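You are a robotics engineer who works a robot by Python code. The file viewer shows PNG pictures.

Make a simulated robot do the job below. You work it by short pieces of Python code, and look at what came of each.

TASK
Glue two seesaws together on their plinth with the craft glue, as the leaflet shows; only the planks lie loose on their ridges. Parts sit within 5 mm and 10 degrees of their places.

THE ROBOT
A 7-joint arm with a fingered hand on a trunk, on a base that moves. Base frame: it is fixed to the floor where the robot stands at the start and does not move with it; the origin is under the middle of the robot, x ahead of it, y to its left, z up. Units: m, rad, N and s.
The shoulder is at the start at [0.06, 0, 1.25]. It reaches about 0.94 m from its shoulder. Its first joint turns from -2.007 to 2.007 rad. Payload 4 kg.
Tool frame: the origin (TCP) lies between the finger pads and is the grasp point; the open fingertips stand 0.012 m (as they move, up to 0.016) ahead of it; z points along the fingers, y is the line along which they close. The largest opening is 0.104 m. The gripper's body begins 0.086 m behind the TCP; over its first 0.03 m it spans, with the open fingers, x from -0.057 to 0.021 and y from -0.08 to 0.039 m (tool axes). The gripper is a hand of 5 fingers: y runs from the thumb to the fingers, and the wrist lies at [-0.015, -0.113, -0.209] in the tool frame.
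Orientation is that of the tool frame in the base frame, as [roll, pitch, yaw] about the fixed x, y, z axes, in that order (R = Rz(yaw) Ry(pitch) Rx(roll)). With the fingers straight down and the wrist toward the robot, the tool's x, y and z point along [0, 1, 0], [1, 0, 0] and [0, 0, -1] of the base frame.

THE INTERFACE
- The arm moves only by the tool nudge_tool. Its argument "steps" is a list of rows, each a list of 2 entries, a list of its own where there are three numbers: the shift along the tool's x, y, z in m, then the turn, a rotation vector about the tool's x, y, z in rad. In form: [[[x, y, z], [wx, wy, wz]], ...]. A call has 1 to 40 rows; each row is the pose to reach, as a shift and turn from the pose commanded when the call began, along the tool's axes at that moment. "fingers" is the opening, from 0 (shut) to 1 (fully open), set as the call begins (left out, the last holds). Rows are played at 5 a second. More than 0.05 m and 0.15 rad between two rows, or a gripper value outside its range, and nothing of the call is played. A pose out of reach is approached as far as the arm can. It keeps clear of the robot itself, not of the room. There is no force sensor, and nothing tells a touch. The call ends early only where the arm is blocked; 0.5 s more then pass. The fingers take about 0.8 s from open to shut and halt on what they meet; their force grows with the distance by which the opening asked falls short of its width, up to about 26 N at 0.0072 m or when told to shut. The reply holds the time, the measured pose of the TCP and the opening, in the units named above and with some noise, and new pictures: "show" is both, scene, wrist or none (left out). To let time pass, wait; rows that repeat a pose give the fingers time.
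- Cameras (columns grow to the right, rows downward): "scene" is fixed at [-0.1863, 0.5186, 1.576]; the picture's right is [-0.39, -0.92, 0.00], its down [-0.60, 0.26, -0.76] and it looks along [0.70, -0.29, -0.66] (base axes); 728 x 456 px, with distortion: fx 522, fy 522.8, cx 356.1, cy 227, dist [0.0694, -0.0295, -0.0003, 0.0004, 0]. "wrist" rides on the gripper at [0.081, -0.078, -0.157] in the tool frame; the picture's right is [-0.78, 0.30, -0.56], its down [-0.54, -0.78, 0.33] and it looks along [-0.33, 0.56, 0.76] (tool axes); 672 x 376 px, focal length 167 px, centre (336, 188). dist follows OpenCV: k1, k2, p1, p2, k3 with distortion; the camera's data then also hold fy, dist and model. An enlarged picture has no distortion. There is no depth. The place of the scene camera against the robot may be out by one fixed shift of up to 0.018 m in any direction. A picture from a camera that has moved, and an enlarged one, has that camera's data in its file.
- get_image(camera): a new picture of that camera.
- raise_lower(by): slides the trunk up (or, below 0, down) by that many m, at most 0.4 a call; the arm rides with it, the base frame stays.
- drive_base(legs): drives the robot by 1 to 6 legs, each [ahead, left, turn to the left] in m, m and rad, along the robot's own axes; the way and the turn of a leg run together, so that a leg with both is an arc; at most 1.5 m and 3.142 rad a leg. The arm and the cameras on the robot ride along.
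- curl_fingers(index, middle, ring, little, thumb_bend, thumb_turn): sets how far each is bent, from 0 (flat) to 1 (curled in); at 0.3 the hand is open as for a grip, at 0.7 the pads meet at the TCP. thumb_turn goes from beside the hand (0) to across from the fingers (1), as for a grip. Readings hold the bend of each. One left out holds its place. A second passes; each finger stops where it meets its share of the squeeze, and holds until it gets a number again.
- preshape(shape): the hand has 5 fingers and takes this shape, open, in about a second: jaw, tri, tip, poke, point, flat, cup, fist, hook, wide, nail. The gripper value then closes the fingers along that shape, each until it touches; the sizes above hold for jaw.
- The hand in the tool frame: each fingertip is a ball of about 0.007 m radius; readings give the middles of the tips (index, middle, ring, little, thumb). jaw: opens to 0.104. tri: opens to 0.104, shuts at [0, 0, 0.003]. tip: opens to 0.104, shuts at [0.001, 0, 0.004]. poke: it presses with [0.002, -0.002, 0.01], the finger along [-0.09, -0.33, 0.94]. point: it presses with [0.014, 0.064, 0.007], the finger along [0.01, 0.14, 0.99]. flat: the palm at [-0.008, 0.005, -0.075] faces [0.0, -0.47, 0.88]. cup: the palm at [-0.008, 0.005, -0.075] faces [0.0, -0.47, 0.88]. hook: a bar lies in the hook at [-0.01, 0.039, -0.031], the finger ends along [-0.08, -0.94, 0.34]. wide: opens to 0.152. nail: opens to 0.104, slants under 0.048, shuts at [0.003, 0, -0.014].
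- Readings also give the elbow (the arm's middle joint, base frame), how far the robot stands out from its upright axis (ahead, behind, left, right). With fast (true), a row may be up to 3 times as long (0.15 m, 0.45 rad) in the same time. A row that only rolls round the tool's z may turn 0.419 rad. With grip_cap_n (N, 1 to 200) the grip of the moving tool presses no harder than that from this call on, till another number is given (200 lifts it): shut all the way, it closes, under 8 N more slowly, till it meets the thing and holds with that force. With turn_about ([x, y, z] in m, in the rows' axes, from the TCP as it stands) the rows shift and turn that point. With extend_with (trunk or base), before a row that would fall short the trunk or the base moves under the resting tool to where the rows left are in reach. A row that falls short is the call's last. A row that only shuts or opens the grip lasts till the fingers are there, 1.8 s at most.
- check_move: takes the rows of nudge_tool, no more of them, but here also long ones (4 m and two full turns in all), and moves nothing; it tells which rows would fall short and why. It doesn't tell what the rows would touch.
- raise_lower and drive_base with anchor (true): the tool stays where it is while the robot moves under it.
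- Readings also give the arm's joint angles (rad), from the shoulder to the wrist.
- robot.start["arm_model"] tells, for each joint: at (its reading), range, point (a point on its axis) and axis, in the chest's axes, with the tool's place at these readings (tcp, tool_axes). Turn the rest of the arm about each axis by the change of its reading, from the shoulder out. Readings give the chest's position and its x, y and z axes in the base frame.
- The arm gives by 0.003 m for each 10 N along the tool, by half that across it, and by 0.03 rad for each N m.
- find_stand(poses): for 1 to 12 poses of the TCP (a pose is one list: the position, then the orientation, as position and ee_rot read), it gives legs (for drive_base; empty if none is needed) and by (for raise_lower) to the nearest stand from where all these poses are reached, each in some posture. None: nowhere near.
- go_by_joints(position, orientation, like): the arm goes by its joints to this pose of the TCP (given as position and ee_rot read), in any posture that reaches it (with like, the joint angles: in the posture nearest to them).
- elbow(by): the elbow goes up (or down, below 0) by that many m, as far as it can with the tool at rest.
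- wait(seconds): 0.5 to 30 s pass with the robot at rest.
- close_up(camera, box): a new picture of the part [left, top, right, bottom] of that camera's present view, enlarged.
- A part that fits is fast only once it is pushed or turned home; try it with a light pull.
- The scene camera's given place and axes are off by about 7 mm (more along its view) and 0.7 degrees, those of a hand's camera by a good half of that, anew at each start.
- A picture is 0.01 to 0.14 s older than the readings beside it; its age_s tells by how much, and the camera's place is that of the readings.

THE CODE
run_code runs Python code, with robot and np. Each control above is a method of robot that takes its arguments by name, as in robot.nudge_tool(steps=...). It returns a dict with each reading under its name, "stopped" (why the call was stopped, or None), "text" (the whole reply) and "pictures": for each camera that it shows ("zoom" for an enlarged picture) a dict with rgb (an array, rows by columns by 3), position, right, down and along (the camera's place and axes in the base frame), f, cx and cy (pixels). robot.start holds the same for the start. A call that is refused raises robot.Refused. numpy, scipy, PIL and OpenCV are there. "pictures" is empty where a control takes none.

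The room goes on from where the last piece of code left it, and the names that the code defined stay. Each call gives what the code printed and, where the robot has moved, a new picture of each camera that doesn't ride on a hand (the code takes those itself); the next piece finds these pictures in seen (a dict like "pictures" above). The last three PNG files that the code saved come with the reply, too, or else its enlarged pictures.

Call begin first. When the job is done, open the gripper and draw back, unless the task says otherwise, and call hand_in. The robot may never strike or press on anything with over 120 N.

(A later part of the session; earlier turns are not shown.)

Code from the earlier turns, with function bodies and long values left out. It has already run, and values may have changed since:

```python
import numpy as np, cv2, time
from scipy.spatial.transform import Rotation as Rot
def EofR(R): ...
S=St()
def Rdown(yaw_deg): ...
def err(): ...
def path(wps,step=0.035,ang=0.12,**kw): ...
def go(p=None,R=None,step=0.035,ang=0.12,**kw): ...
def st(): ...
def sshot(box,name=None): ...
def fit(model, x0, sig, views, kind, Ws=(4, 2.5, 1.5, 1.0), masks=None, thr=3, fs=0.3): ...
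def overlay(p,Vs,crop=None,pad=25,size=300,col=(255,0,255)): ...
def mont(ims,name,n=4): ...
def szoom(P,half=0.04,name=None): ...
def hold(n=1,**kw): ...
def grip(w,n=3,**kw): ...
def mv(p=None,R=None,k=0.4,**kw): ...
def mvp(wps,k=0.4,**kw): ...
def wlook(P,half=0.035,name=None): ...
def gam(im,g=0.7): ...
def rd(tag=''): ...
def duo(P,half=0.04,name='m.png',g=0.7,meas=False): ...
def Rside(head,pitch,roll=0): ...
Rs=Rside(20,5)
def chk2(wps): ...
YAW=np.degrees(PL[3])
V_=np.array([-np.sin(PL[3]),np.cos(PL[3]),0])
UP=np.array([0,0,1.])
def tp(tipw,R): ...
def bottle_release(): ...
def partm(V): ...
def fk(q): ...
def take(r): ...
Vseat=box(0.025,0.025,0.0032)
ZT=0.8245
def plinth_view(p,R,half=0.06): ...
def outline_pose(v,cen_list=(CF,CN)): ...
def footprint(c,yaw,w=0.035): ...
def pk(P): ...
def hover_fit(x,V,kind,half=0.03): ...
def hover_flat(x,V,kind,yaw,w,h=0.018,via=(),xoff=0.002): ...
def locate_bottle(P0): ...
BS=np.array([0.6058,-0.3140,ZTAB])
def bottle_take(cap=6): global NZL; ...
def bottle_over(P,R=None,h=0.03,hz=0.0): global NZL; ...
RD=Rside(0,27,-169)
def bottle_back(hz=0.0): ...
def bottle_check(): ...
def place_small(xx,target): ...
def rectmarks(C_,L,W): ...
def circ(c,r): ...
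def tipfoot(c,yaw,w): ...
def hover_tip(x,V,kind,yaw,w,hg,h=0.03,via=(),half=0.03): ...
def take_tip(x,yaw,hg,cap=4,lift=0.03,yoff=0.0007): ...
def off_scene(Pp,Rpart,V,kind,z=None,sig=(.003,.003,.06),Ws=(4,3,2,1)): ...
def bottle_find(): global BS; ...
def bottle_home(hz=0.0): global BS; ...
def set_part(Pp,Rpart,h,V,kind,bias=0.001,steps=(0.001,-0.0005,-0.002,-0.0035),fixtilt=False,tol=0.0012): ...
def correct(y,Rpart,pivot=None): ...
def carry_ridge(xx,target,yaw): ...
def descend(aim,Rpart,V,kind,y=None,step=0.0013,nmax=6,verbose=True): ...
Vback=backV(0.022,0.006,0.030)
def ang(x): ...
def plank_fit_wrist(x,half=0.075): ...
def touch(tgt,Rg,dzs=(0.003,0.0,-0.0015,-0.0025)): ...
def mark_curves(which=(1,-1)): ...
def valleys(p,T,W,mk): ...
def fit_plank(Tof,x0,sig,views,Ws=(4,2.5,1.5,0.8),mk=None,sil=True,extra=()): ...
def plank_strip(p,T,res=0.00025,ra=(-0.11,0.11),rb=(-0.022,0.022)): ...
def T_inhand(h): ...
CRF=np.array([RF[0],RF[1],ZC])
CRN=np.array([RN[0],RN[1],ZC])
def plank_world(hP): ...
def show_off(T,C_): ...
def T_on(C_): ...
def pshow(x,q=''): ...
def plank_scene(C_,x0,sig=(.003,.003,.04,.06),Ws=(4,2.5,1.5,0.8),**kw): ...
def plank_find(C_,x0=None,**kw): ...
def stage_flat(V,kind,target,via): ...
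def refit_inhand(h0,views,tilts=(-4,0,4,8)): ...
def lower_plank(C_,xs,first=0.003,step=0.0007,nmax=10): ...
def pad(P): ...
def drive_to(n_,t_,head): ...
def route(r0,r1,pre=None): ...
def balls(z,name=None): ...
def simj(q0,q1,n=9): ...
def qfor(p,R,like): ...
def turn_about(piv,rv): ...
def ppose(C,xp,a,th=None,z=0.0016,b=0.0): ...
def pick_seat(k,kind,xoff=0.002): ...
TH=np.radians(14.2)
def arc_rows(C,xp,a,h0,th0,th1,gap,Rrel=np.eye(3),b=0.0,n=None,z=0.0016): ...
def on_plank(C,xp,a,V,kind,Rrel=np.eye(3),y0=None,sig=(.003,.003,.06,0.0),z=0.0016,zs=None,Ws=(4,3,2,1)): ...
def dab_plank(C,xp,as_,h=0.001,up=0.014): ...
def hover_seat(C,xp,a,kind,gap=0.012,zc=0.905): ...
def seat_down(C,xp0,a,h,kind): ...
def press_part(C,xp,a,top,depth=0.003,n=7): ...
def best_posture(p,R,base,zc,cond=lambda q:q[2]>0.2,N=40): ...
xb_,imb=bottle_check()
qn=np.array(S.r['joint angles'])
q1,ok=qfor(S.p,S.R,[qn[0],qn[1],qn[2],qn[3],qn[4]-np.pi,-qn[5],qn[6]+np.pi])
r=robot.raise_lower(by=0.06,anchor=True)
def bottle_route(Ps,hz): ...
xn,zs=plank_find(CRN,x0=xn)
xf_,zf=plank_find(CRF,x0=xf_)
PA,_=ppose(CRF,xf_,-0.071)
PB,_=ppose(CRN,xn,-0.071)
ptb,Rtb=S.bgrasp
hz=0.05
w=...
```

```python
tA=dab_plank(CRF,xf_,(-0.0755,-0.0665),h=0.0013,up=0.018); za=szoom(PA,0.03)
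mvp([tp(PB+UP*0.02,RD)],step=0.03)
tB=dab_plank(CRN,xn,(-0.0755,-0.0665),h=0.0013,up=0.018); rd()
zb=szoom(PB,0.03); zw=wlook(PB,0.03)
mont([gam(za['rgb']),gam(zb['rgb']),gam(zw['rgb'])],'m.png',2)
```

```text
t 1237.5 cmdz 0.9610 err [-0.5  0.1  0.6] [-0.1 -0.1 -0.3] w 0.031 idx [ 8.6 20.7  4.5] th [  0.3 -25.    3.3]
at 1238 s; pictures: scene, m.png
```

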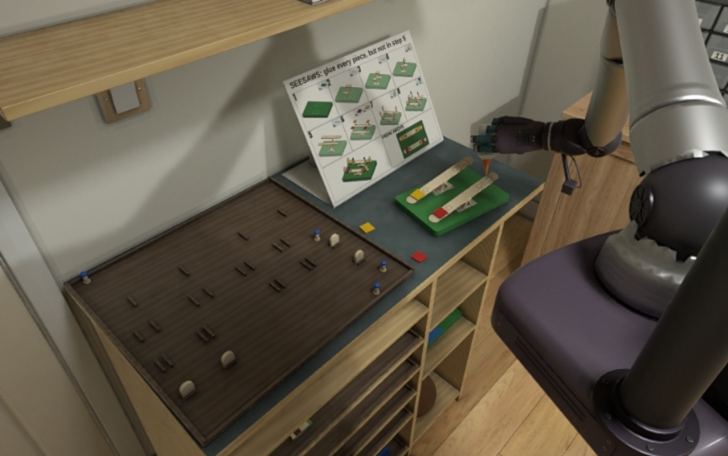

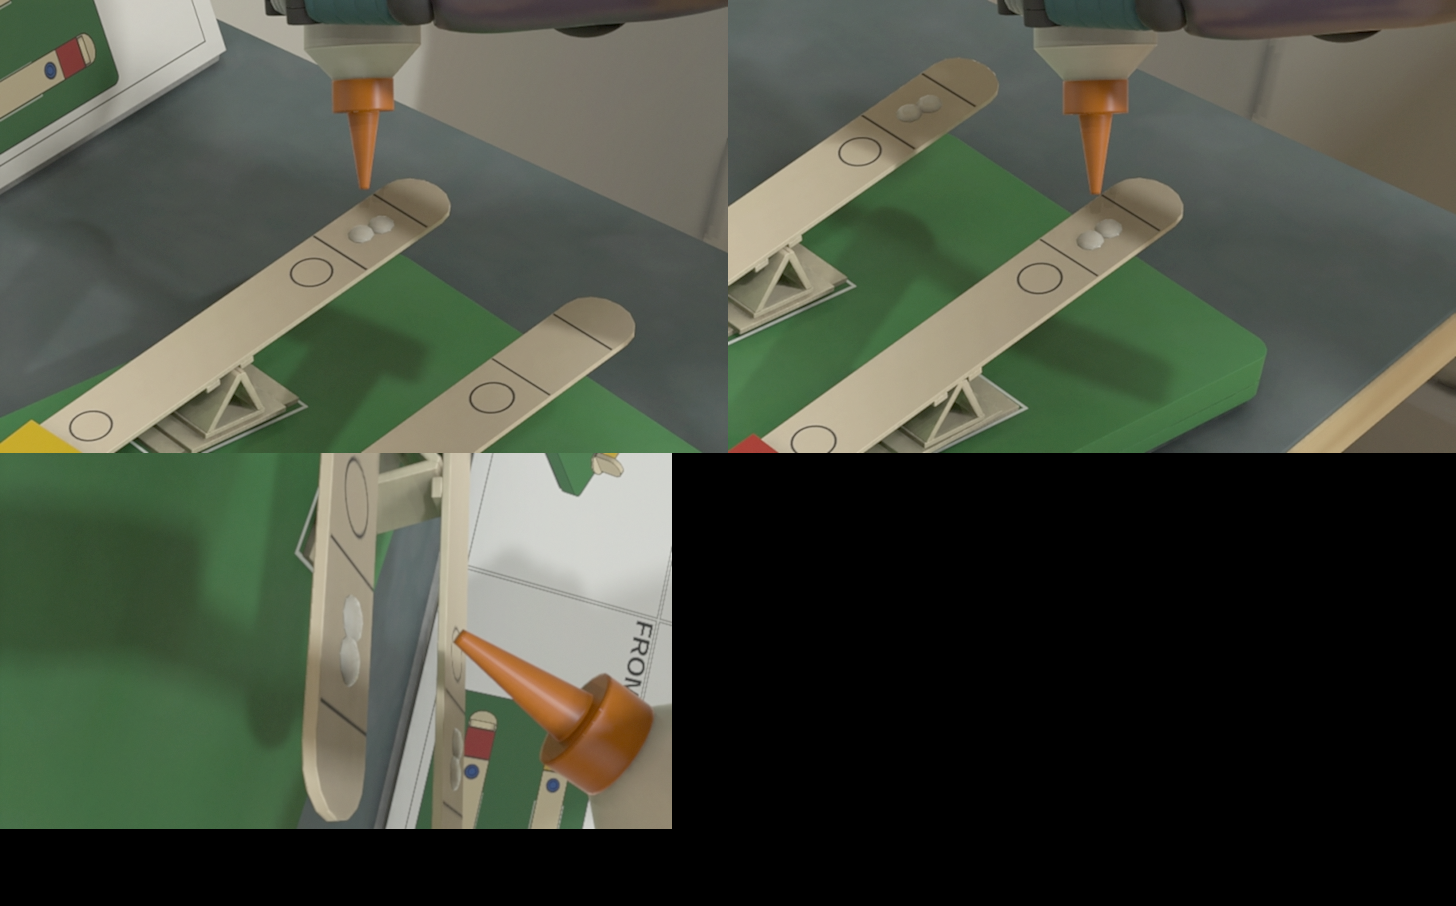

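```python
z=bottle_home(hz=0.05); xb_,imb=bottle_check()
r=robot.preshape(shape='nail'); S.r=r
xf_,zf=plank_find(CRF,x0=xf_); xn,zs=plank_find(CRN,x0=xn)
mvp([(np.array([0.58,0.0,0.97]),Rdown(YAW))],step=0.048,ang=0.145,fingers=0.035/0.104)
im=pick_seat('yel2','yel')
h,ims=hover_seat(CRF,xf_,-0.070,'yel',zc=0.92)
mont([imb,im]+ims,'n.png',4); print('open',S.r['clock']-tA); st()
```

```text
0.002 t 1245.0 cmdz 0.8620 err [ 0.1 -0.7  0.3] [-0.   0.2 -0. ] w 0.0312 idx [ 8.7 21.   4.3] th [  1.  -24.6   2.4]
-0.001 t 1245.5 cmdz 0.8590 err [ 0.6 -0.2  1. ] [-0.   0.2 -0.1] w 0.0312 idx [ 8.7 21.   4.3] th [  1.  -24.6   2.4]
-0.003 t 1246.0 cmdz 0.8570 err [-0.6  0.1  1.9] [-0.   0.1 -0.1] w 0.0318 idx [ 8.7 21.   4.3] th [  1.  -24.6   2.4]
bottle(scene) [ 0.6043 -0.3148] [(58, 0.37), (43, 0.24), (58, 0.07)]
  plank along 2.1 across -3.1 yaw 0.3 tilt 14.0  [('e', 102, 0.09), ('m', 58, 0.09)]
  plank along 2.5 across 0.0 yaw 0.3 tilt 14.2  [('e', 103, 0.08), ('m', 58, 0.07)]
fit [0.6053 0.116  0.8172] 102.4 [(66, 0.26)] moved [-1.2 -1.8]
down t 1261.0 cmdz 0.8117 err [ 2.  -0.7  0.9] [ 0.4 -0.  -0. ] w 0.0357 idx [  2.   23.8 -14.5] th [  1.9 -25.5 -15.6]
shut t 1262.3 cmdz 0.8117 err [ 2.2 -0.2  1.3] [ 0.4 -0.1 -0. ] w 0.021 idx [  3.3  12.  -13.3] th [  2.2 -24.2 -14.7]
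up t 1263.4 cmdz 0.8357 err [ 1.5  1.1 -1.1] [ 0.3  0.1 -0.1] w 0.0184 idx [  3.4  14.2 -12.8] th [  1.6 -20.8 -14.4]
 t 1267.1 cmdz 0.8912 err [-0.1  0.7 -0.2] [ 0.  -0.1 -0.1] w 0.0184 idx [  3.4  14.2 -12.8] th [  1.6 -20.8 -14.4]
in hand [3.9 2.2 3.8] [-0.3  9.1 -0.3] [(65, 0.09), (62, 0.1)]
open 34.299999999999955
t 1267.1 p [0.6595, -0.1568, 0.891] w 0.0184 err mm [-0.1  0.7 -0.2] deg [ 0.   -0.05 -0.12] 
  q [0.356, 1.105, 0.072, 1.475, -0.574, -0.134, -0.01] elbow [0.3552, -0.1047, 1.3952] trunk [-0.817, 0.173] base [-0.0, -0.0008, 0.011]
at 1267 s; pictures: scene, n.png
```

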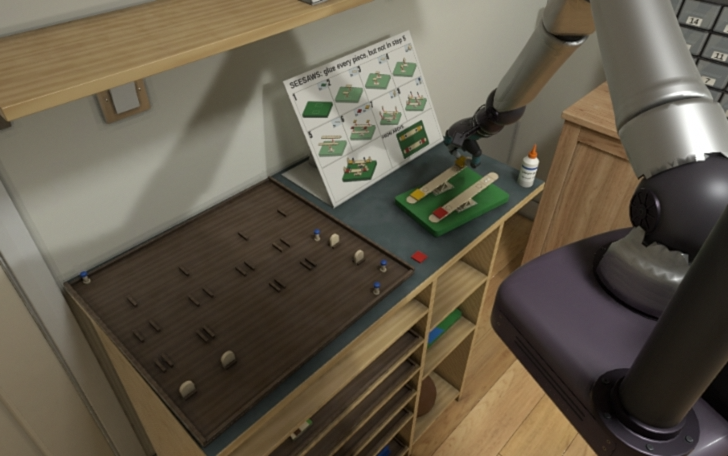

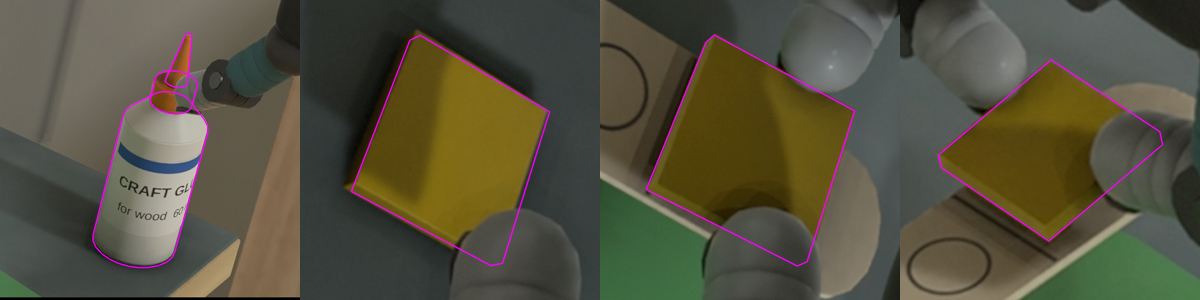

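```python
a=-0.071; h0=np.array([h[0],h[1],0.0045,0,0,0.5*h[5]])
xq=xf_.copy(); xq[1]+=0.0008
path(arc_rows(CRF,xq,a,h0,xq[3],0.0,0.0025)); rd('mid')
xp,y,im0=on_plank(CRF,np.array([*xf_[:3],0.0]),a,Vseat,'yel',y0=[-0.002,-0.002,0,0.1],sig=(.003,.003,.06,.1)); zm=szoom(ppose(CRF,xp,-0.05)[0],0.05)
xq[0]=xp[0]
path(arc_rows(CRF,xq,a,h0,0.0,-TH,0.0025)[1:]+arc_rows(CRF,xq,a,h0,-TH,-TH,0.0012)[:1]+arc_rows(CRF,xq,a,h0,-TH,-TH,0.0002)[:1]); rd('down')
xp,y,im=on_plank(CRF,np.array([*xp[:3],-TH]),a,Vseat,'yel',y0=[0,0,0,0.03],sig=(.003,.003,.06,.1))
zw=wlook(ppose(CRF,xp,-0.06)[0],0.035); zs=szoom(ppose(CRF,xp,-0.05)[0],0.05)
mont([gam(zm['rgb']),gam(zs['rgb']),gam(zw['rgb']),np.hstack([im0,im])],'m.png',2); print('open',S.r['clock']-tA)
```

```text
mid t 1269.2 cmdz 0.8651 err [ 0.1 -1.8  0.7] [0.5 0.2 0.1] w 0.0184 idx [  3.4  14.2 -12.8] th [  1.6 -20.8 -14.4]
  plank along 1.1 across -3.2 yaw -0.2 tilt -0.4  [('e', 88, 0.11), ('m', 50, 0.11)]
  part along -5.8 (at -76.8) across -2.1 yaw 3.2 pitch 3.3 [(56, 0.17)]
down t 1271.0 cmdz 0.8452 err [ 1.3 -1.3  0.7] [ 0.1 -0.   0.2] w 0.0184 idx [  3.4  14.2 -12.8] th [  1.6 -20.8 -14.4]
  plank along -0.2 across -3.4 yaw -0.8 tilt -14.1  [('e', 90, 0.11), ('m', 37, 0.1)]
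  part along -4.2 (at -75.2) across -2.8 yaw 1.8 pitch 7.0 [(64, 0.09)]
open 38.200000000000045
at 1271 s; pictures: scene, m.png
```

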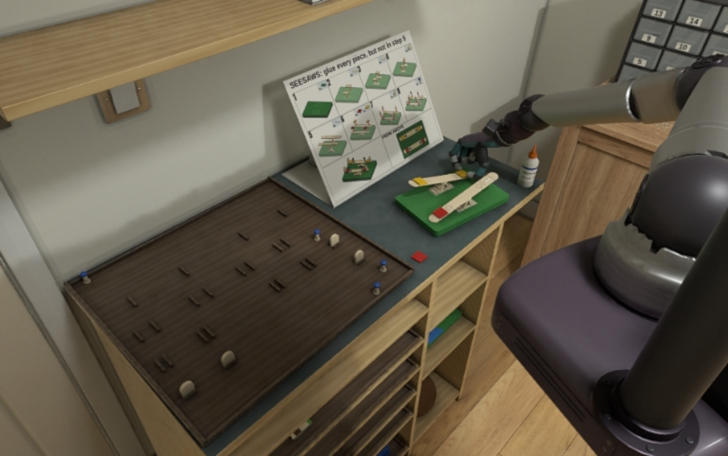

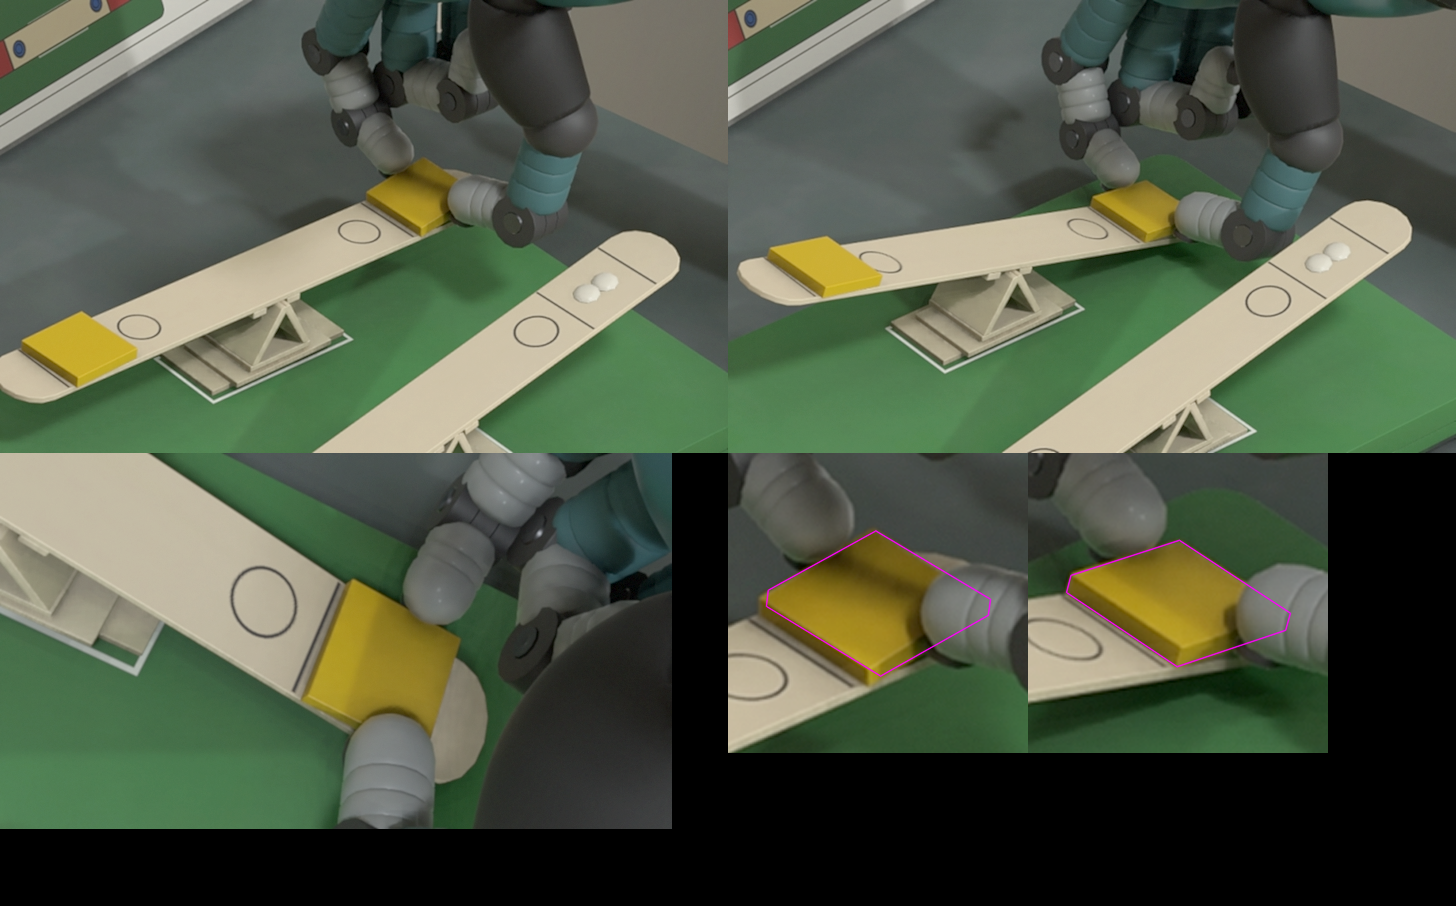

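```python
P,Rq=ppose(CRF,xp,-0.0705); nrm=Rq[:,2]
go(S.p+Rq@[0.0022,0.0012,0.0003]); go(S.p-nrm*0.0018); rd('flat')
xp,y,im=on_plank(CRF,xp,-0.0705,Vseat,'yel',y0=[-0.001,-0.001,0.03,0.02],sig=(.003,.003,.06,.05))
zw=wlook(P,0.035)
mont([gam(zw['rgb']),im],'m.png',2); print('open',S.r['clock']-tA)
```

```text
flat t 1272.2 cmdz 0.8442 err [ 0.9 -2.2  0.9] [0.1 0.1 0.2] w 0.0186 idx [  2.9  14.3 -12.9] th [  1.6 -20.8 -14.4]
  plank along -0.2 across -3.0 yaw -1.0 tilt -14.3  [('e', 92, 0.08), ('m', 38, 0.08)]
  part along -0.7 (at -71.2) across -0.7 yaw 1.7 pitch 2.0 [(64, 0.05)]
open 39.40000000000009
at 1272 s; pictures: scene, m.png
```

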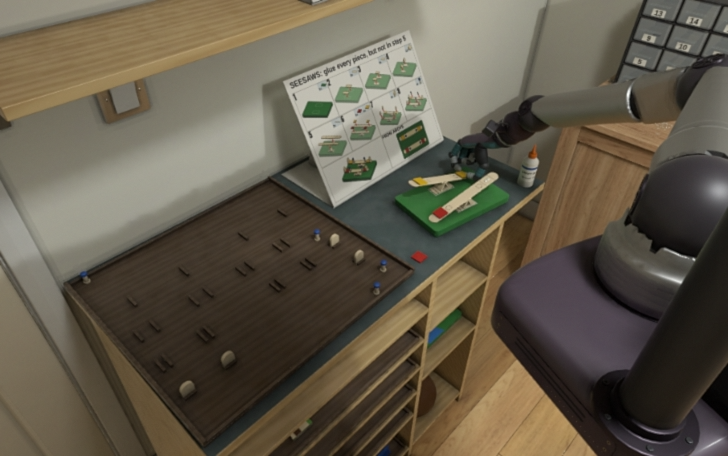

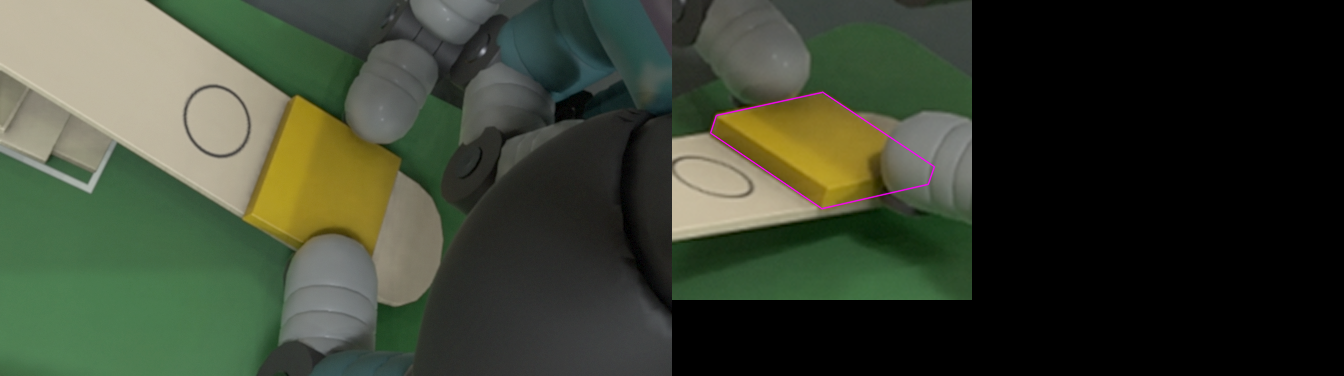

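```python
go(S.p-nrm*0.002); hold(13); rd('press')
xp,y,im=on_plank(CRF,xp,-0.0705,Vseat,'yel',y0=y,sig=(.003,.003,.06,.05))
go(S.p+nrm*0.0014); grip(0.033,2); rd('open')
zw=wlook(P,0.035)
xp2,zz=plank_find(CRF,x0=xp); xp2,y2,im2=on_plank(CRF,xp2,-0.0705,Vseat,'yel',y0=y,sig=(.003,.003,.06,.05),zs=zz)
mont([gam(zw['rgb']),gam(zz['rgb']),np.hstack([im,im2])],'m.png',2); print('open',S.r['clock']-tB)
```

```text
press t 1275.3 cmdz 0.8423 err [ 1.7 -2.4  1.5] [0.1 0.1 0.2] w 0.0201 idx [  2.2  13.2 -13.5] th [  1.3 -20.4 -14.5]
  plank along -0.1 across -2.5 yaw -0.7 tilt -14.2  [('e', 86, 0.1), ('m', 38, 0.1)]
  part along 0.1 (at -70.4) across -0.2 yaw 2.4 pitch 0.2 [(65, 0.05)]
open t 1277.6 cmdz 0.8437 err [ 1.  -1.2 -1.6] [0.1 0.1 0.2] w 0.0322 idx [  2.1  23.3 -14. ] th [  2.6 -23.4 -14.7]
  plank along -0.4 across -2.2 yaw -0.5 tilt -4.6  [('e', 90, 0.13), ('m', 49, 0.1)]
  plank along -0.4 across -2.2 yaw -0.5 tilt -4.6  [('e', 90, 0.14), ('m', 49, 0.09)]
  part along 0.3 (at -70.2) across -0.1 yaw 4.5 pitch -0.5 [(76, 0.09)]
open 40.09999999999991
at 1278 s; pictures: scene, m.png
```

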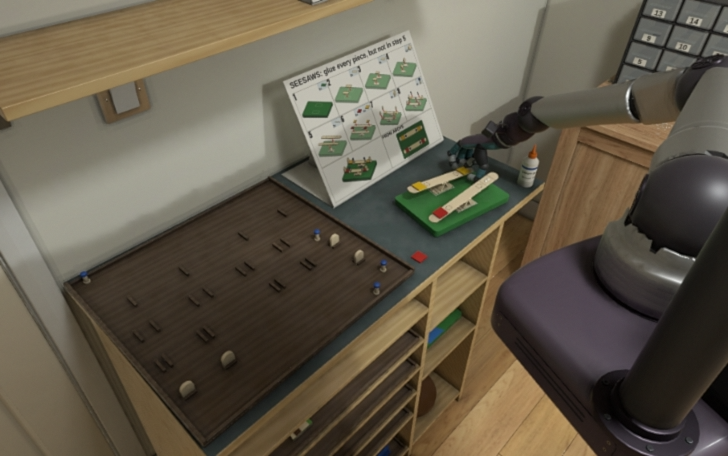

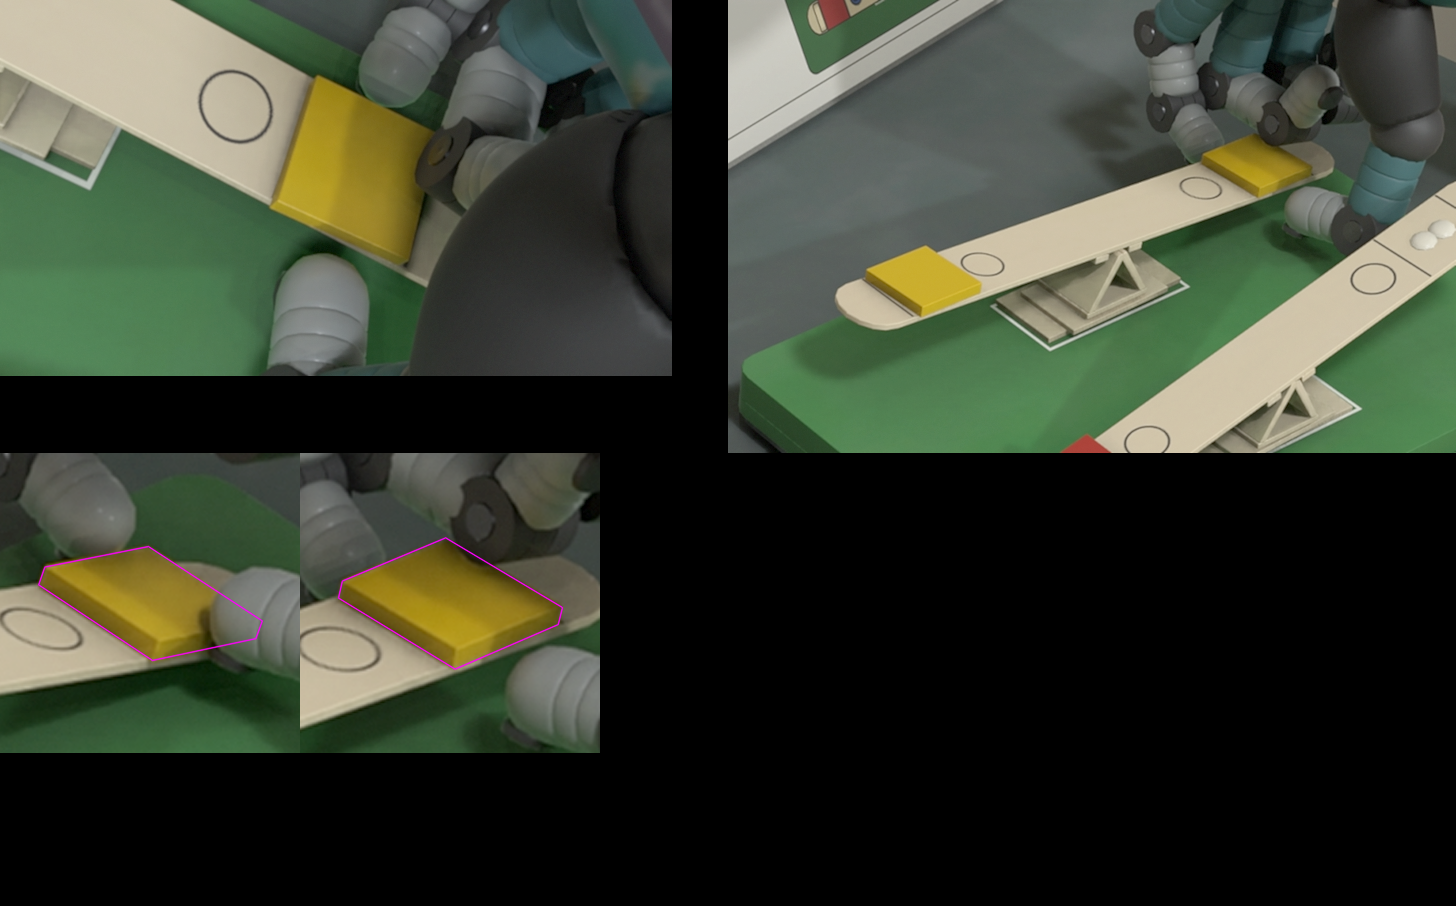

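```python
mvp([(S.p+UP*0.02,Rdown(YAW)@Rot.from_rotvec([0,0,0]).as_matrix() if False else S.R,0.007),(S.p+UP*0.045,S.R,0.012),(S.p+UP*0.09+V_*0.02,Rdown(YAW),0.03)],ang=0.145)
xf_,zf=plank_find(CRF,x0=xp2); xf_,yF2,imF=on_plank(CRF,xf_,-0.0705,Vseat,'yel',y0=y2,zs=zf)
xn,zs=plank_find(CRN,x0=xn)
mvp([(np.array([0.52,0.02,0.935]),Rdown(20))],step=0.048,ang=0.145,fingers=0.035/0.104)
im=pick_seat('red2','red')
h,ims=hover_seat(CRN,xn,-0.070,'red',zc=0.925)
mont([imF,im]+ims,'n.png',4); print('open',S.r['clock']-tB); st()
```

```text
plank along -0.5 across -2.3 yaw -0.4 tilt 0.1  [('e', 92, 0.1), ('m', 48, 0.11)]
  plank along -0.5 across -2.3 yaw -0.4 tilt 0.1  [('e', 92, 0.1), ('m', 48, 0.1)]
  part along 0.3 (at -70.2) across -0.0 yaw 4.4 pitch -0.5 [(80, 0.05)]
  plank along 2.4 across -0.1 yaw 0.3 tilt 14.2  [('e', 103, 0.06), ('m', 57, 0.09)]
fit [0.4781 0.0554 0.8172] 114.8 [(68, 0.25)] moved [ 0.2 -0.4]
down t 1284.5 cmdz 0.8117 err [0.6 0.4 1.6] [0.2 0.2 0.1] w 0.0344 idx [  2.   23.4 -13.9] th [  2.7 -25.2 -15. ]
shut t 1285.6 cmdz 0.8117 err [ 1.6  1.5 -0. ] [0.2 0.2 0.1] w 0.022 idx [  3.2  14.  -13.8] th [  1.7 -23.5 -14.6]
up t 1287.2 cmdz 0.8357 err [-1.  -1.3  1.5] [0.  0.4 0. ] w 0.0201 idx [  2.8  15.1 -13.8] th [  2.2 -20.6 -15.6]
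 t 1290.1 cmdz 0.8922 err [0.7 0.2 0.2] [0.  0.1 0. ] w 0.0207 idx [  3.3  14.9 -13.6] th [  2.2 -20.6 -15.6]
in hand [3.5 1.9 4.3] [-0.9  7.9 -1. ] [(65, 0.21), (63, 0.1)]
open 52.59999999999991
t 1290.1 p [0.582, -0.1716, 0.8924] w 0.0207 err mm [0.7 0.2 0.2] deg [0.01 0.1  0.03] 
  q [0.389, 0.986, 0.0, 1.742, -0.585, -0.298, -0.038] elbow [0.3302, -0.1044, 1.4194] trunk [-0.807, 0.183] base [-0.0, -0.0008, 0.011]
at 1290 s; pictures: scene, n.png
```

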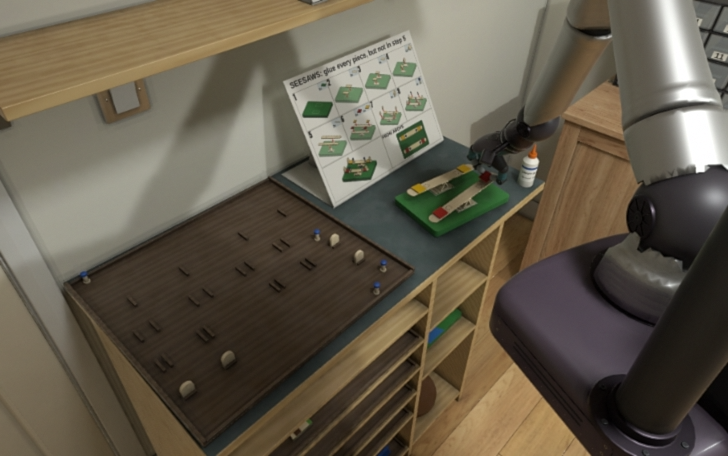

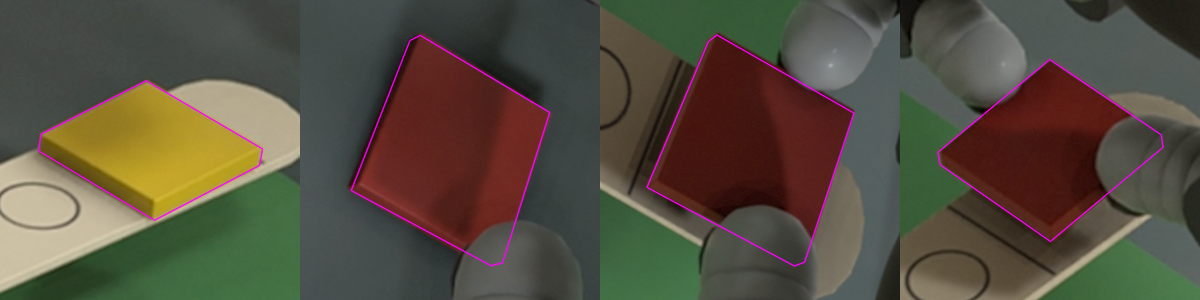

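```python
a=-0.0695; h0=np.array([h[0],h[1],0.0045,0,0,0.5*h[5]])
xq=xn.copy(); xq[1]+=0.001
path(arc_rows(CRN,xq,a,h0,xq[3],0.0,0.0025)); 
xp,y,im0=on_plank(CRN,np.array([*xn[:3],0.0]),a,Vseat,'red',y0=[-0.002,-0.002,0,0.1],sig=(.003,.003,.06,.1))
xq[0]=xp[0]
path(arc_rows(CRN,xq,a,h0,0.0,-TH,0.0025)[1:]+arc_rows(CRN,xq,a,h0,-TH,-TH,0.0008)[:1]+arc_rows(CRN,xq,a,h0,-TH,-TH,-0.0008)[:1]); rd('down'); print('open',S.r['clock']-tB)
xp,y,im=on_plank(CRN,np.array([*xp[:3],-TH]),-0.0705,Vseat,'red',y0=[0,0,0,0.03],sig=(.003,.003,.06,.1))
zw=wlook(ppose(CRN,xp,-0.06)[0],0.035); zs=szoom(ppose(CRN,xp,-0.05)[0],0.05)
mont([gam(zs['rgb']),gam(zw['rgb']),np.hstack([im0,im])],'m.png',2)
```

```text
plank along 1.3 across -0.0 yaw 0.1 tilt -1.0  [('e', 92, 0.1), ('m', 50, 0.11)]
  part along -4.3 (at -73.8) across -0.3 yaw -0.6 pitch 10.9 [(55, 0.05)]
down t 1294.3 cmdz 0.8447 err [ 0.4 -3.3  0.4] [-0.3  0.1  0.1] w 0.0201 idx [  3.3  14.9 -13.6] th [  2.2 -20.6 -15.6]
open 56.799999999999955
  plank along -1.0 across -1.1 yaw 0.3 tilt -14.4  [('e', 70, 0.37), ('m', 41, 0.19)]
  part along -2.1 (at -72.6) across 0.4 yaw -1.4 pitch 4.6 [(56, 0.11)]
at 1294 s; pictures: scene, m.png
```

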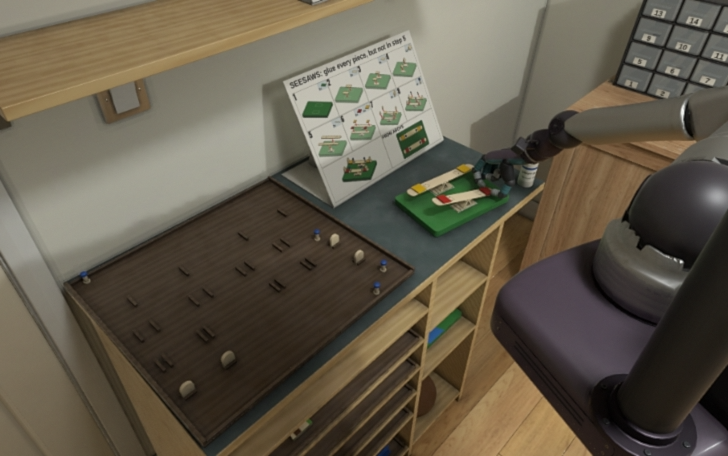

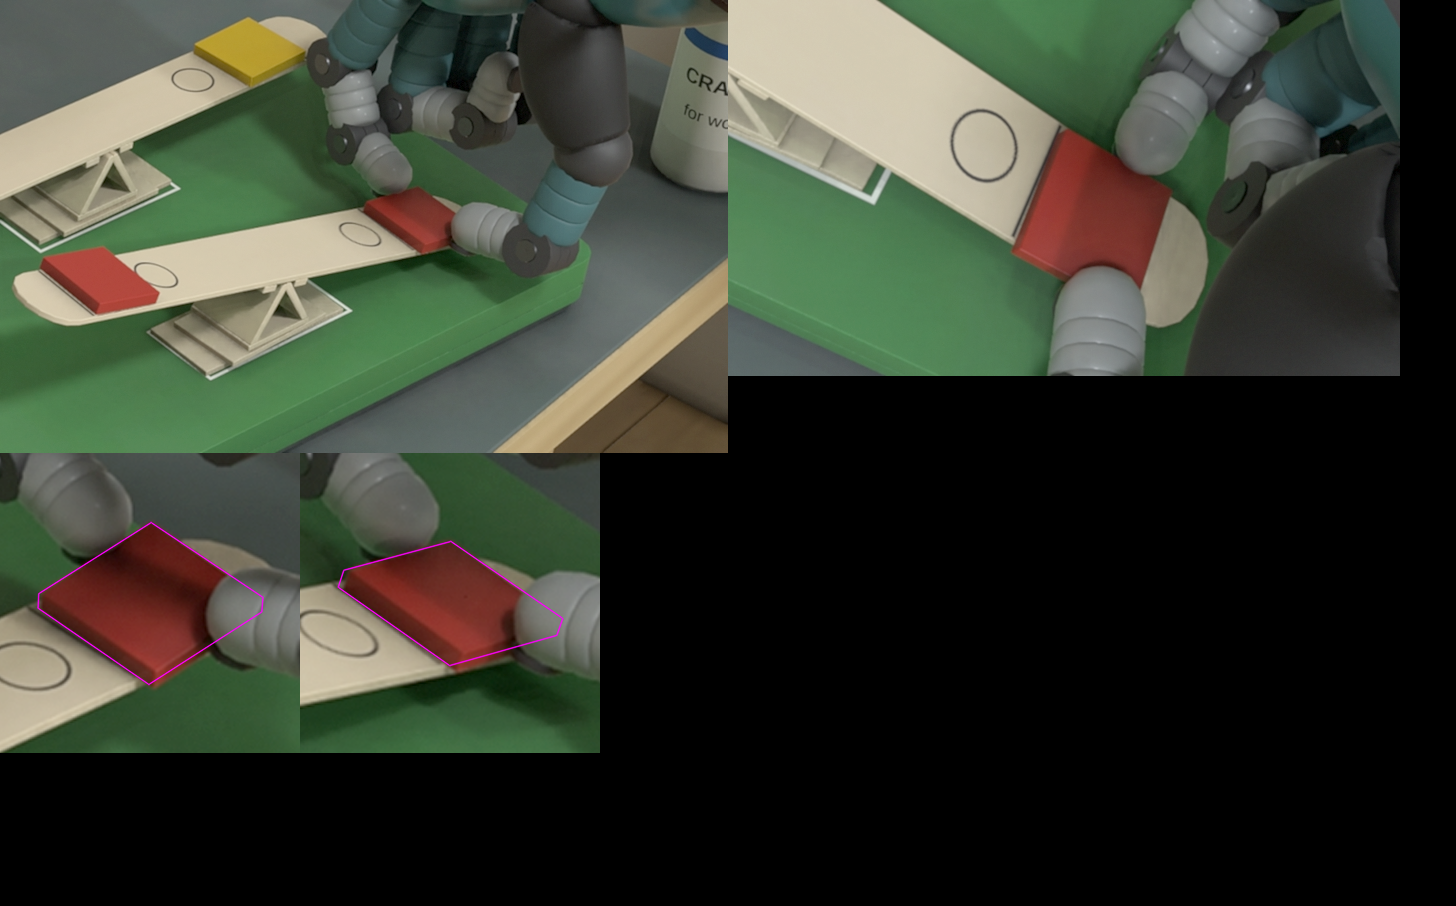

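```python
P,Rq=ppose(CRN,xp,-0.0705); nrm=Rq[:,2]
go(S.p+Rq@[0.0013,-0.0014,0.0003]); go(S.p-nrm*0.0028); hold(12); rd('press')
xp,y,im=on_plank(CRN,xp,-0.0705,Vseat,'red',y0=[0,0,0,0],sig=(.003,.003,.06,.05))
zw=wlook(P,0.035)
mont([gam(zw['rgb']),im],'m.png',2)
```

```text
press t 1298.0 cmdz 0.8426 err [ 0.6 -2.6  2.2] [-0.3 -0.   0.1] w 0.0212 idx [  3.3  14.9 -13.6] th [  2.2 -20.6 -15.6]
  plank along -0.5 across -1.0 yaw 1.2 tilt -14.5  [('e', 69, 0.35), ('m', 42, 0.15)]
  part along 0.4 (at -70.1) across 1.4 yaw -1.6 pitch 0.2 [(56, 0.1)]
at 1298 s; pictures: scene, m.png
```

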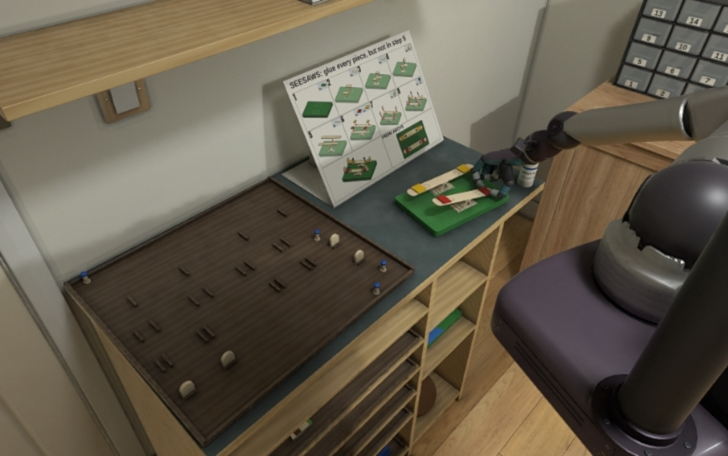

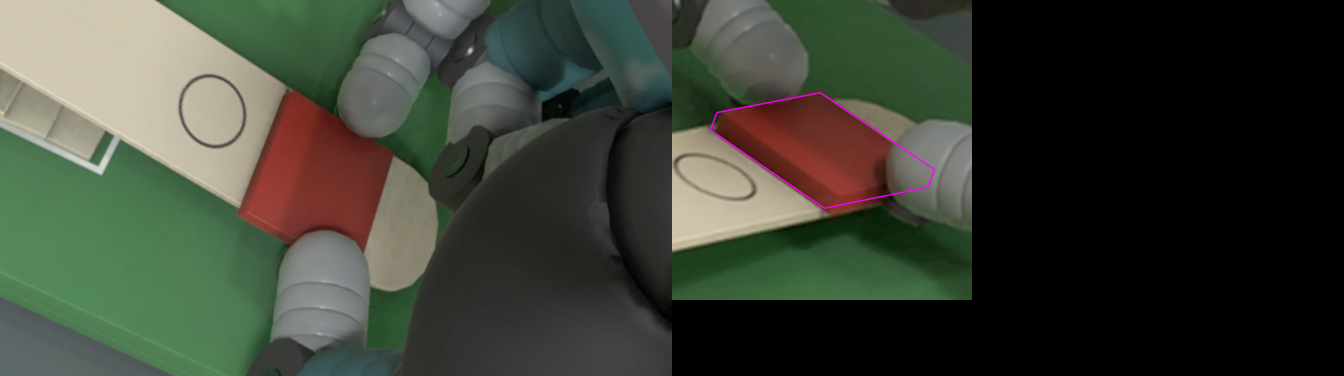

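```python
go(S.p+nrm*0.0018); grip(0.033,3); rd('open')
xp2,zz=plank_find(CRN,x0=xp); xp2,y2,im2=on_plank(CRN,xp2,-0.0705,Vseat,'red',y0=[0,0.002,0,0],zs=zz)
assert abs(y2[1])<0.004
mvp([(S.p+UP*0.02,S.R,0.007),(S.p+UP*0.045,S.R,0.012),(S.p+UP*0.09+V_*0.02,Rdown(YAW),0.03),(np.array([0.58,-0.15,1.0]),Rdown(YAW))],ang=0.145)
def survey():
    global xn,xf_
    xn,zs=plank_find(CRN,x0=xn); xf_,zf=plank_find(CRF,x0=xf_); ims=[]
    for C_,xp,z_,kind in ((CRN,xn,zs,'red'),(CRF,xf_,zf,'yel')):
        for a in (0.071,-0.071):
            P,Rq=ppose(C_,xp,a); y,im=off_scene(P,Rq,Vseat,kind,z=z_); ims.append(im)
    return zs,zf,ims
xn=xp2; zs,zf,ims=survey()
mont([gam(zs['rgb']),gam(zf['rgb'])],'m.png',2); mont(ims,'n.png')
```

```text
open t 1300.6 cmdz 0.8444 err [-0.  -2.5 -1.4] [-0.3  0.1  0.1] w 0.0337 idx [  2.2  24.  -14.3] th [  2.5 -25.4 -15.1]
  plank along -0.2 across -0.8 yaw -0.2 tilt -5.5  [('e', 95, 0.11), ('m', 53, 0.15)]
  plank along -0.2 across -0.8 yaw -0.2 tilt -5.5  [('e', 95, 0.1), ('m', 53, 0.15)]
  part along 0.2 (at -70.3) across 1.4 yaw 1.7 pitch 0.0 [(74, 0.09)]
  plank along -0.2 across -0.8 yaw -0.1 tilt 0.4  [('e', 101, 0.09), ('m', 53, 0.12)]
  plank along -0.5 across -2.3 yaw -0.4 tilt 0.1  [('e', 93, 0.1), ('m', 48, 0.1)]
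  off along,across [-1. -1.] -0.1 [(80, 0.05)]
  off along,across [0.6 1.4] 1.7 [(80, 0.07)]
  off along,across [-1.  -0.2] 3.8 [(80, 0.07)]
  off along,across [ 0.8 -0. ] 4.0 [(80, 0.08)]
at 1303 s; pictures: scene, m.png, n.png
```

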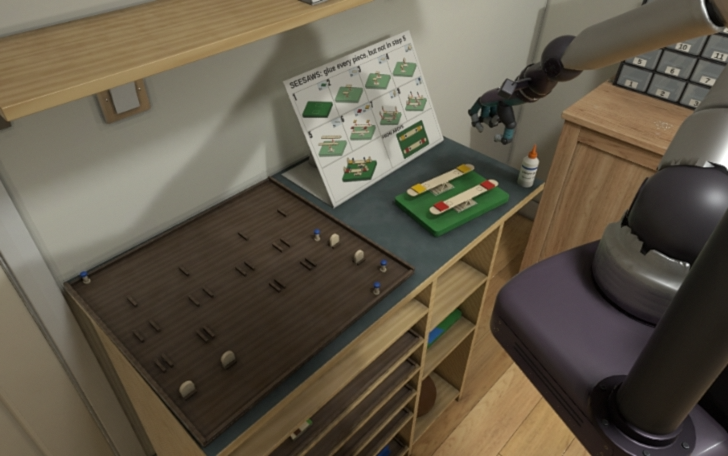

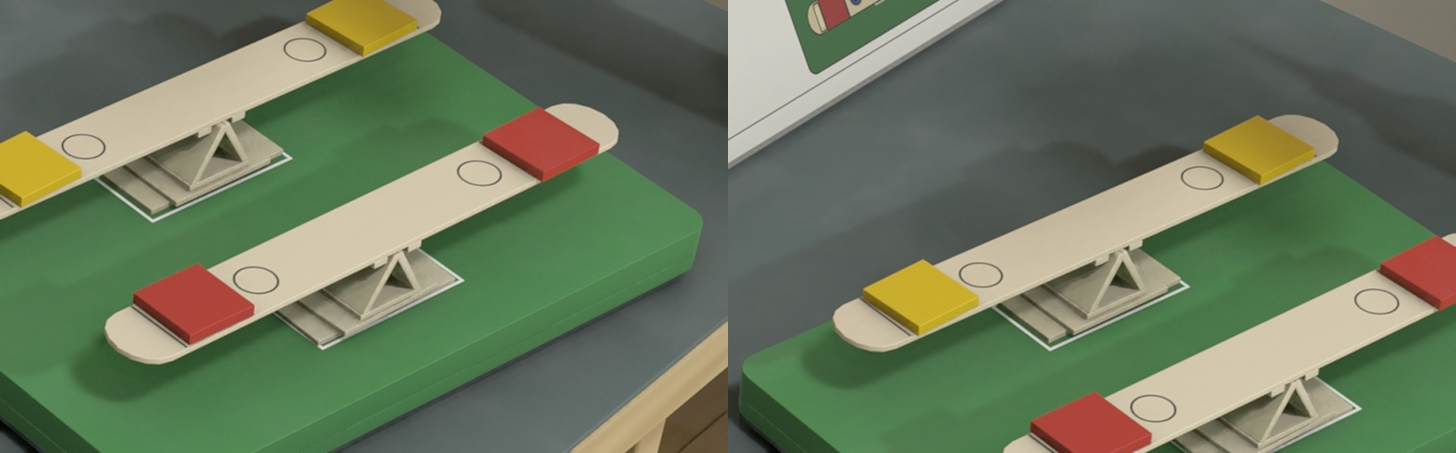

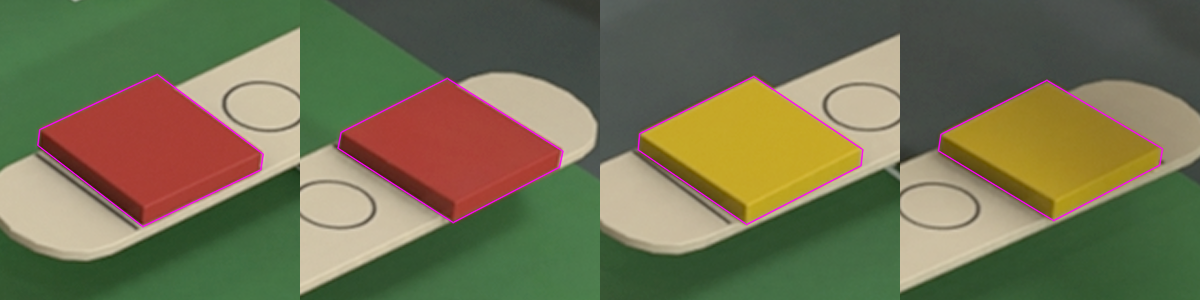

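```python
print(Vback.min(0),Vback.max(0),len(Vback))
r=robot.preshape(shape='tip'); S.r=r
mvp([(np.array([0.56,0.0,0.98]),Rdown(15)),(np.array([0.545,0.165,0.91]),Rdown(22.5))],step=0.048,ang=0.145,fingers=0.024/0.104); mv(); st()
zw=wlook(np.array([0.545,0.195,ZT+0.01]),0.06); zs=szoom(np.array([0.545,0.195,ZT+0.01]),0.06)
zl=sshot([330,120,445,192])
mont([gam(zw['rgb']),gam(zs['rgb']),gam(zl['rgb'])],'m.png',2)
```

```text
[-0.003 -0.011  0.   ] [0.003 0.011 0.03 ] 30
t 1307.6 p [0.5463, 0.1643, 0.91] w 0.0218 err mm [ 0.5 -0.3  0. ] deg [-0.06 -0.01  0.03] 
  q [-0.36, 0.895, -0.127, 1.883, -0.459, -0.316, 0.419] elbow [0.3144, 0.0981, 1.4427] trunk [-0.807, 0.183] base [-0.0, -0.0008, 0.011]
at 1308 s; pictures: scene, m.png
```

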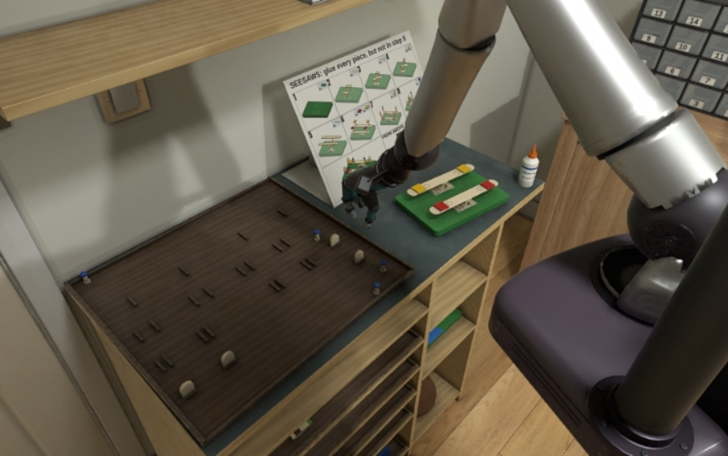

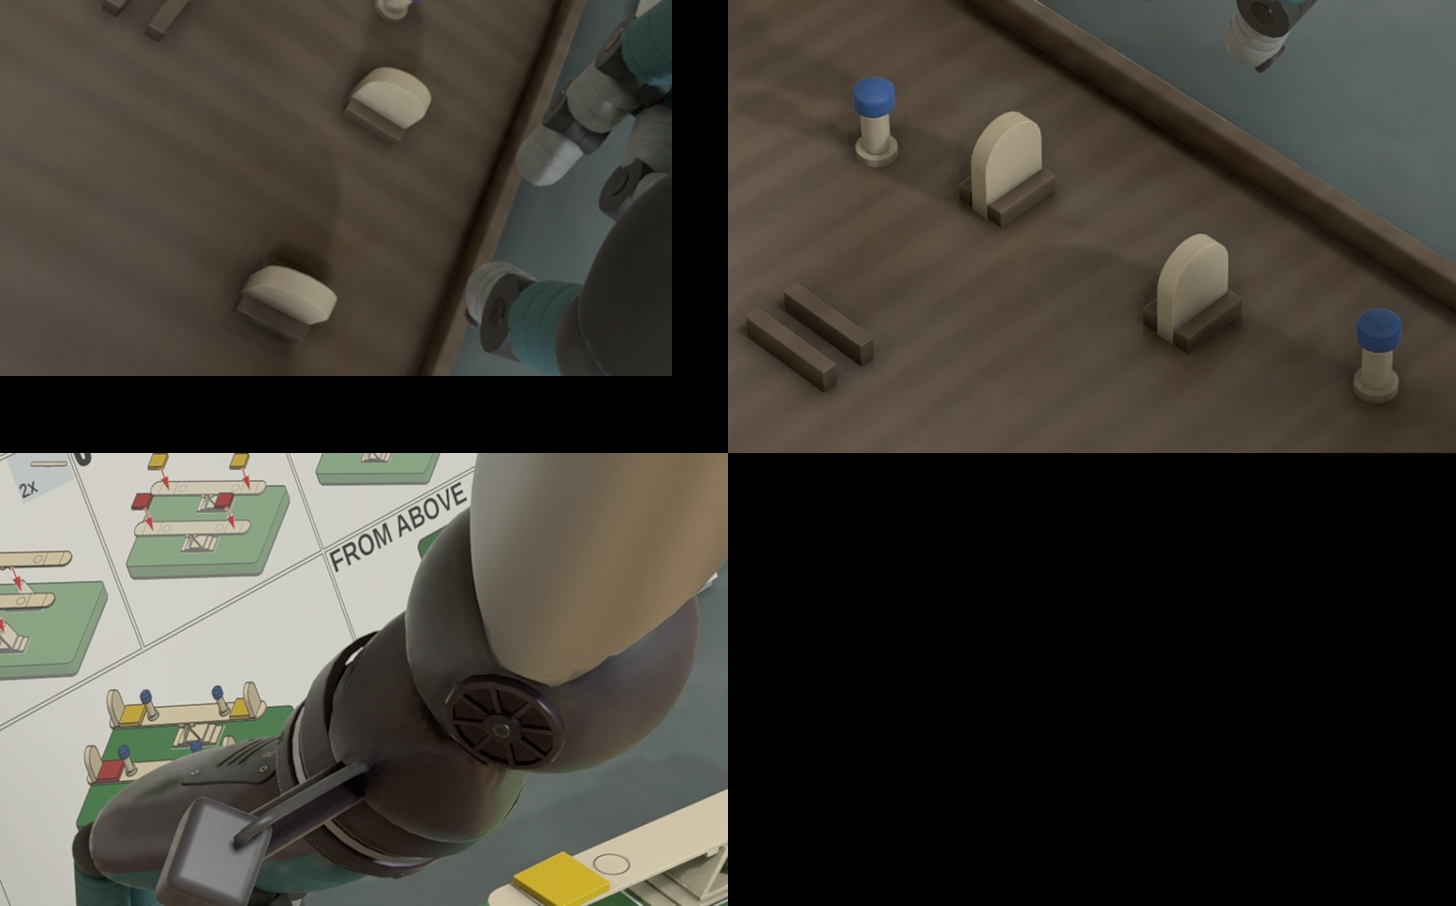

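```python
XB={}
ims=[]
Vbk=Vback.copy()
for k,p0 in (('b3',(0.578,0.208)),('b4',(0.511,0.178))):
    x,q=fit(partm(Vback),[*p0,ZT,0,0,np.radians(22.5)],[.004,.004,0.002,0.03,0.03,.05],[zw,zs],'wood',Ws=(5,3,2,1)); print(k,x[:3],np.degrees(x[3:]).round(1),q); XB[k]=x
    ims+=[overlay(zw,partm(Vback)(x)),overlay(zs,partm(Vback)(x))]
mont(ims,'m.png',4)
```

```text
b3 [0.5788 0.2077 0.8235] [-0.4 -0.2 22.8] [(53, 0.11), (66, 0.07)]
b4 [0.5138 0.1799 0.8217] [ 0.3 -1.6 22.1] [(80, 0.15), (65, 0.1)]
at 1308 s; pictures: m.png
```

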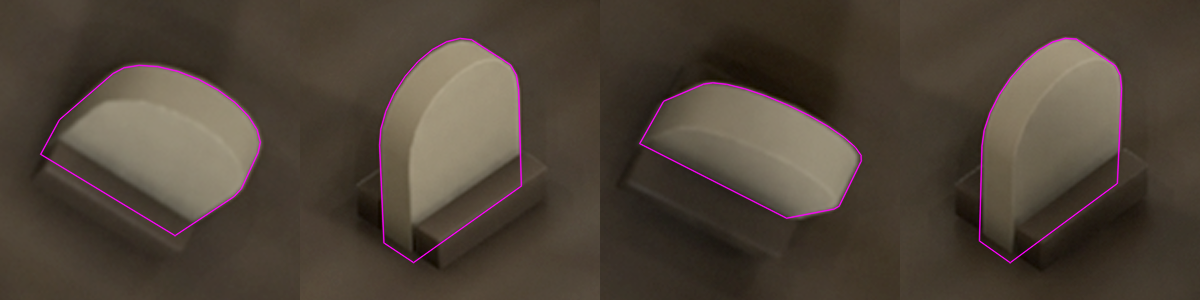

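```python
x,q=fit(partm(Vback),[0.512,0.179,ZT,0,0,np.radians(22.5)],[.004,.004,0,0,0,.05],[zw,zs],'wood',Ws=(5,3,2,1)); XB['b4']=x; print(x,q)
HG=0.0245
xx,im=hover_tip(XB['b4'],Vback,'wood',22.5,0.019,HG,h=0.022); rd()
tg=np.array(xx[:3])+[0,0,HG]; go(tg+UP*0.008,Rdown(22.5),step=0.008); za=szoom(tg,0.04)
go(tg,step=0.004); rd(); zb=szoom(tg,0.04); zw2=wlook(tg,0.04)
mont([gam(za['rgb']),gam(zb['rgb']),balls(zw2),im],'m.png',2); XB['b4']=xx
```

```text
[0.5119 0.1804 0.8245 0.     0.     0.3992] [(54, 0.07), (48, 0.2)]
fit [0.5121 0.1795 0.8245] 20.8 [(49, 0.06)] moved [ 0.1 -0.9]
 t 1309.2 cmdz 0.8706 err [-0.2  0.1 -0.3] [-0.1 -0.  -0.1] w 0.0201 idx [ 0.1 16.3  4.4] th [ -0.4 -16.4   2.3]
 t 1311.1 cmdz 0.8490 err [-0.4 -0.9  0.2] [-0.1  0.  -0.1] w 0.0203 idx [ 0.1 16.3  4.4] th [ -0.4 -16.4   2.3]
at 1311 s; pictures: scene, m.png
```

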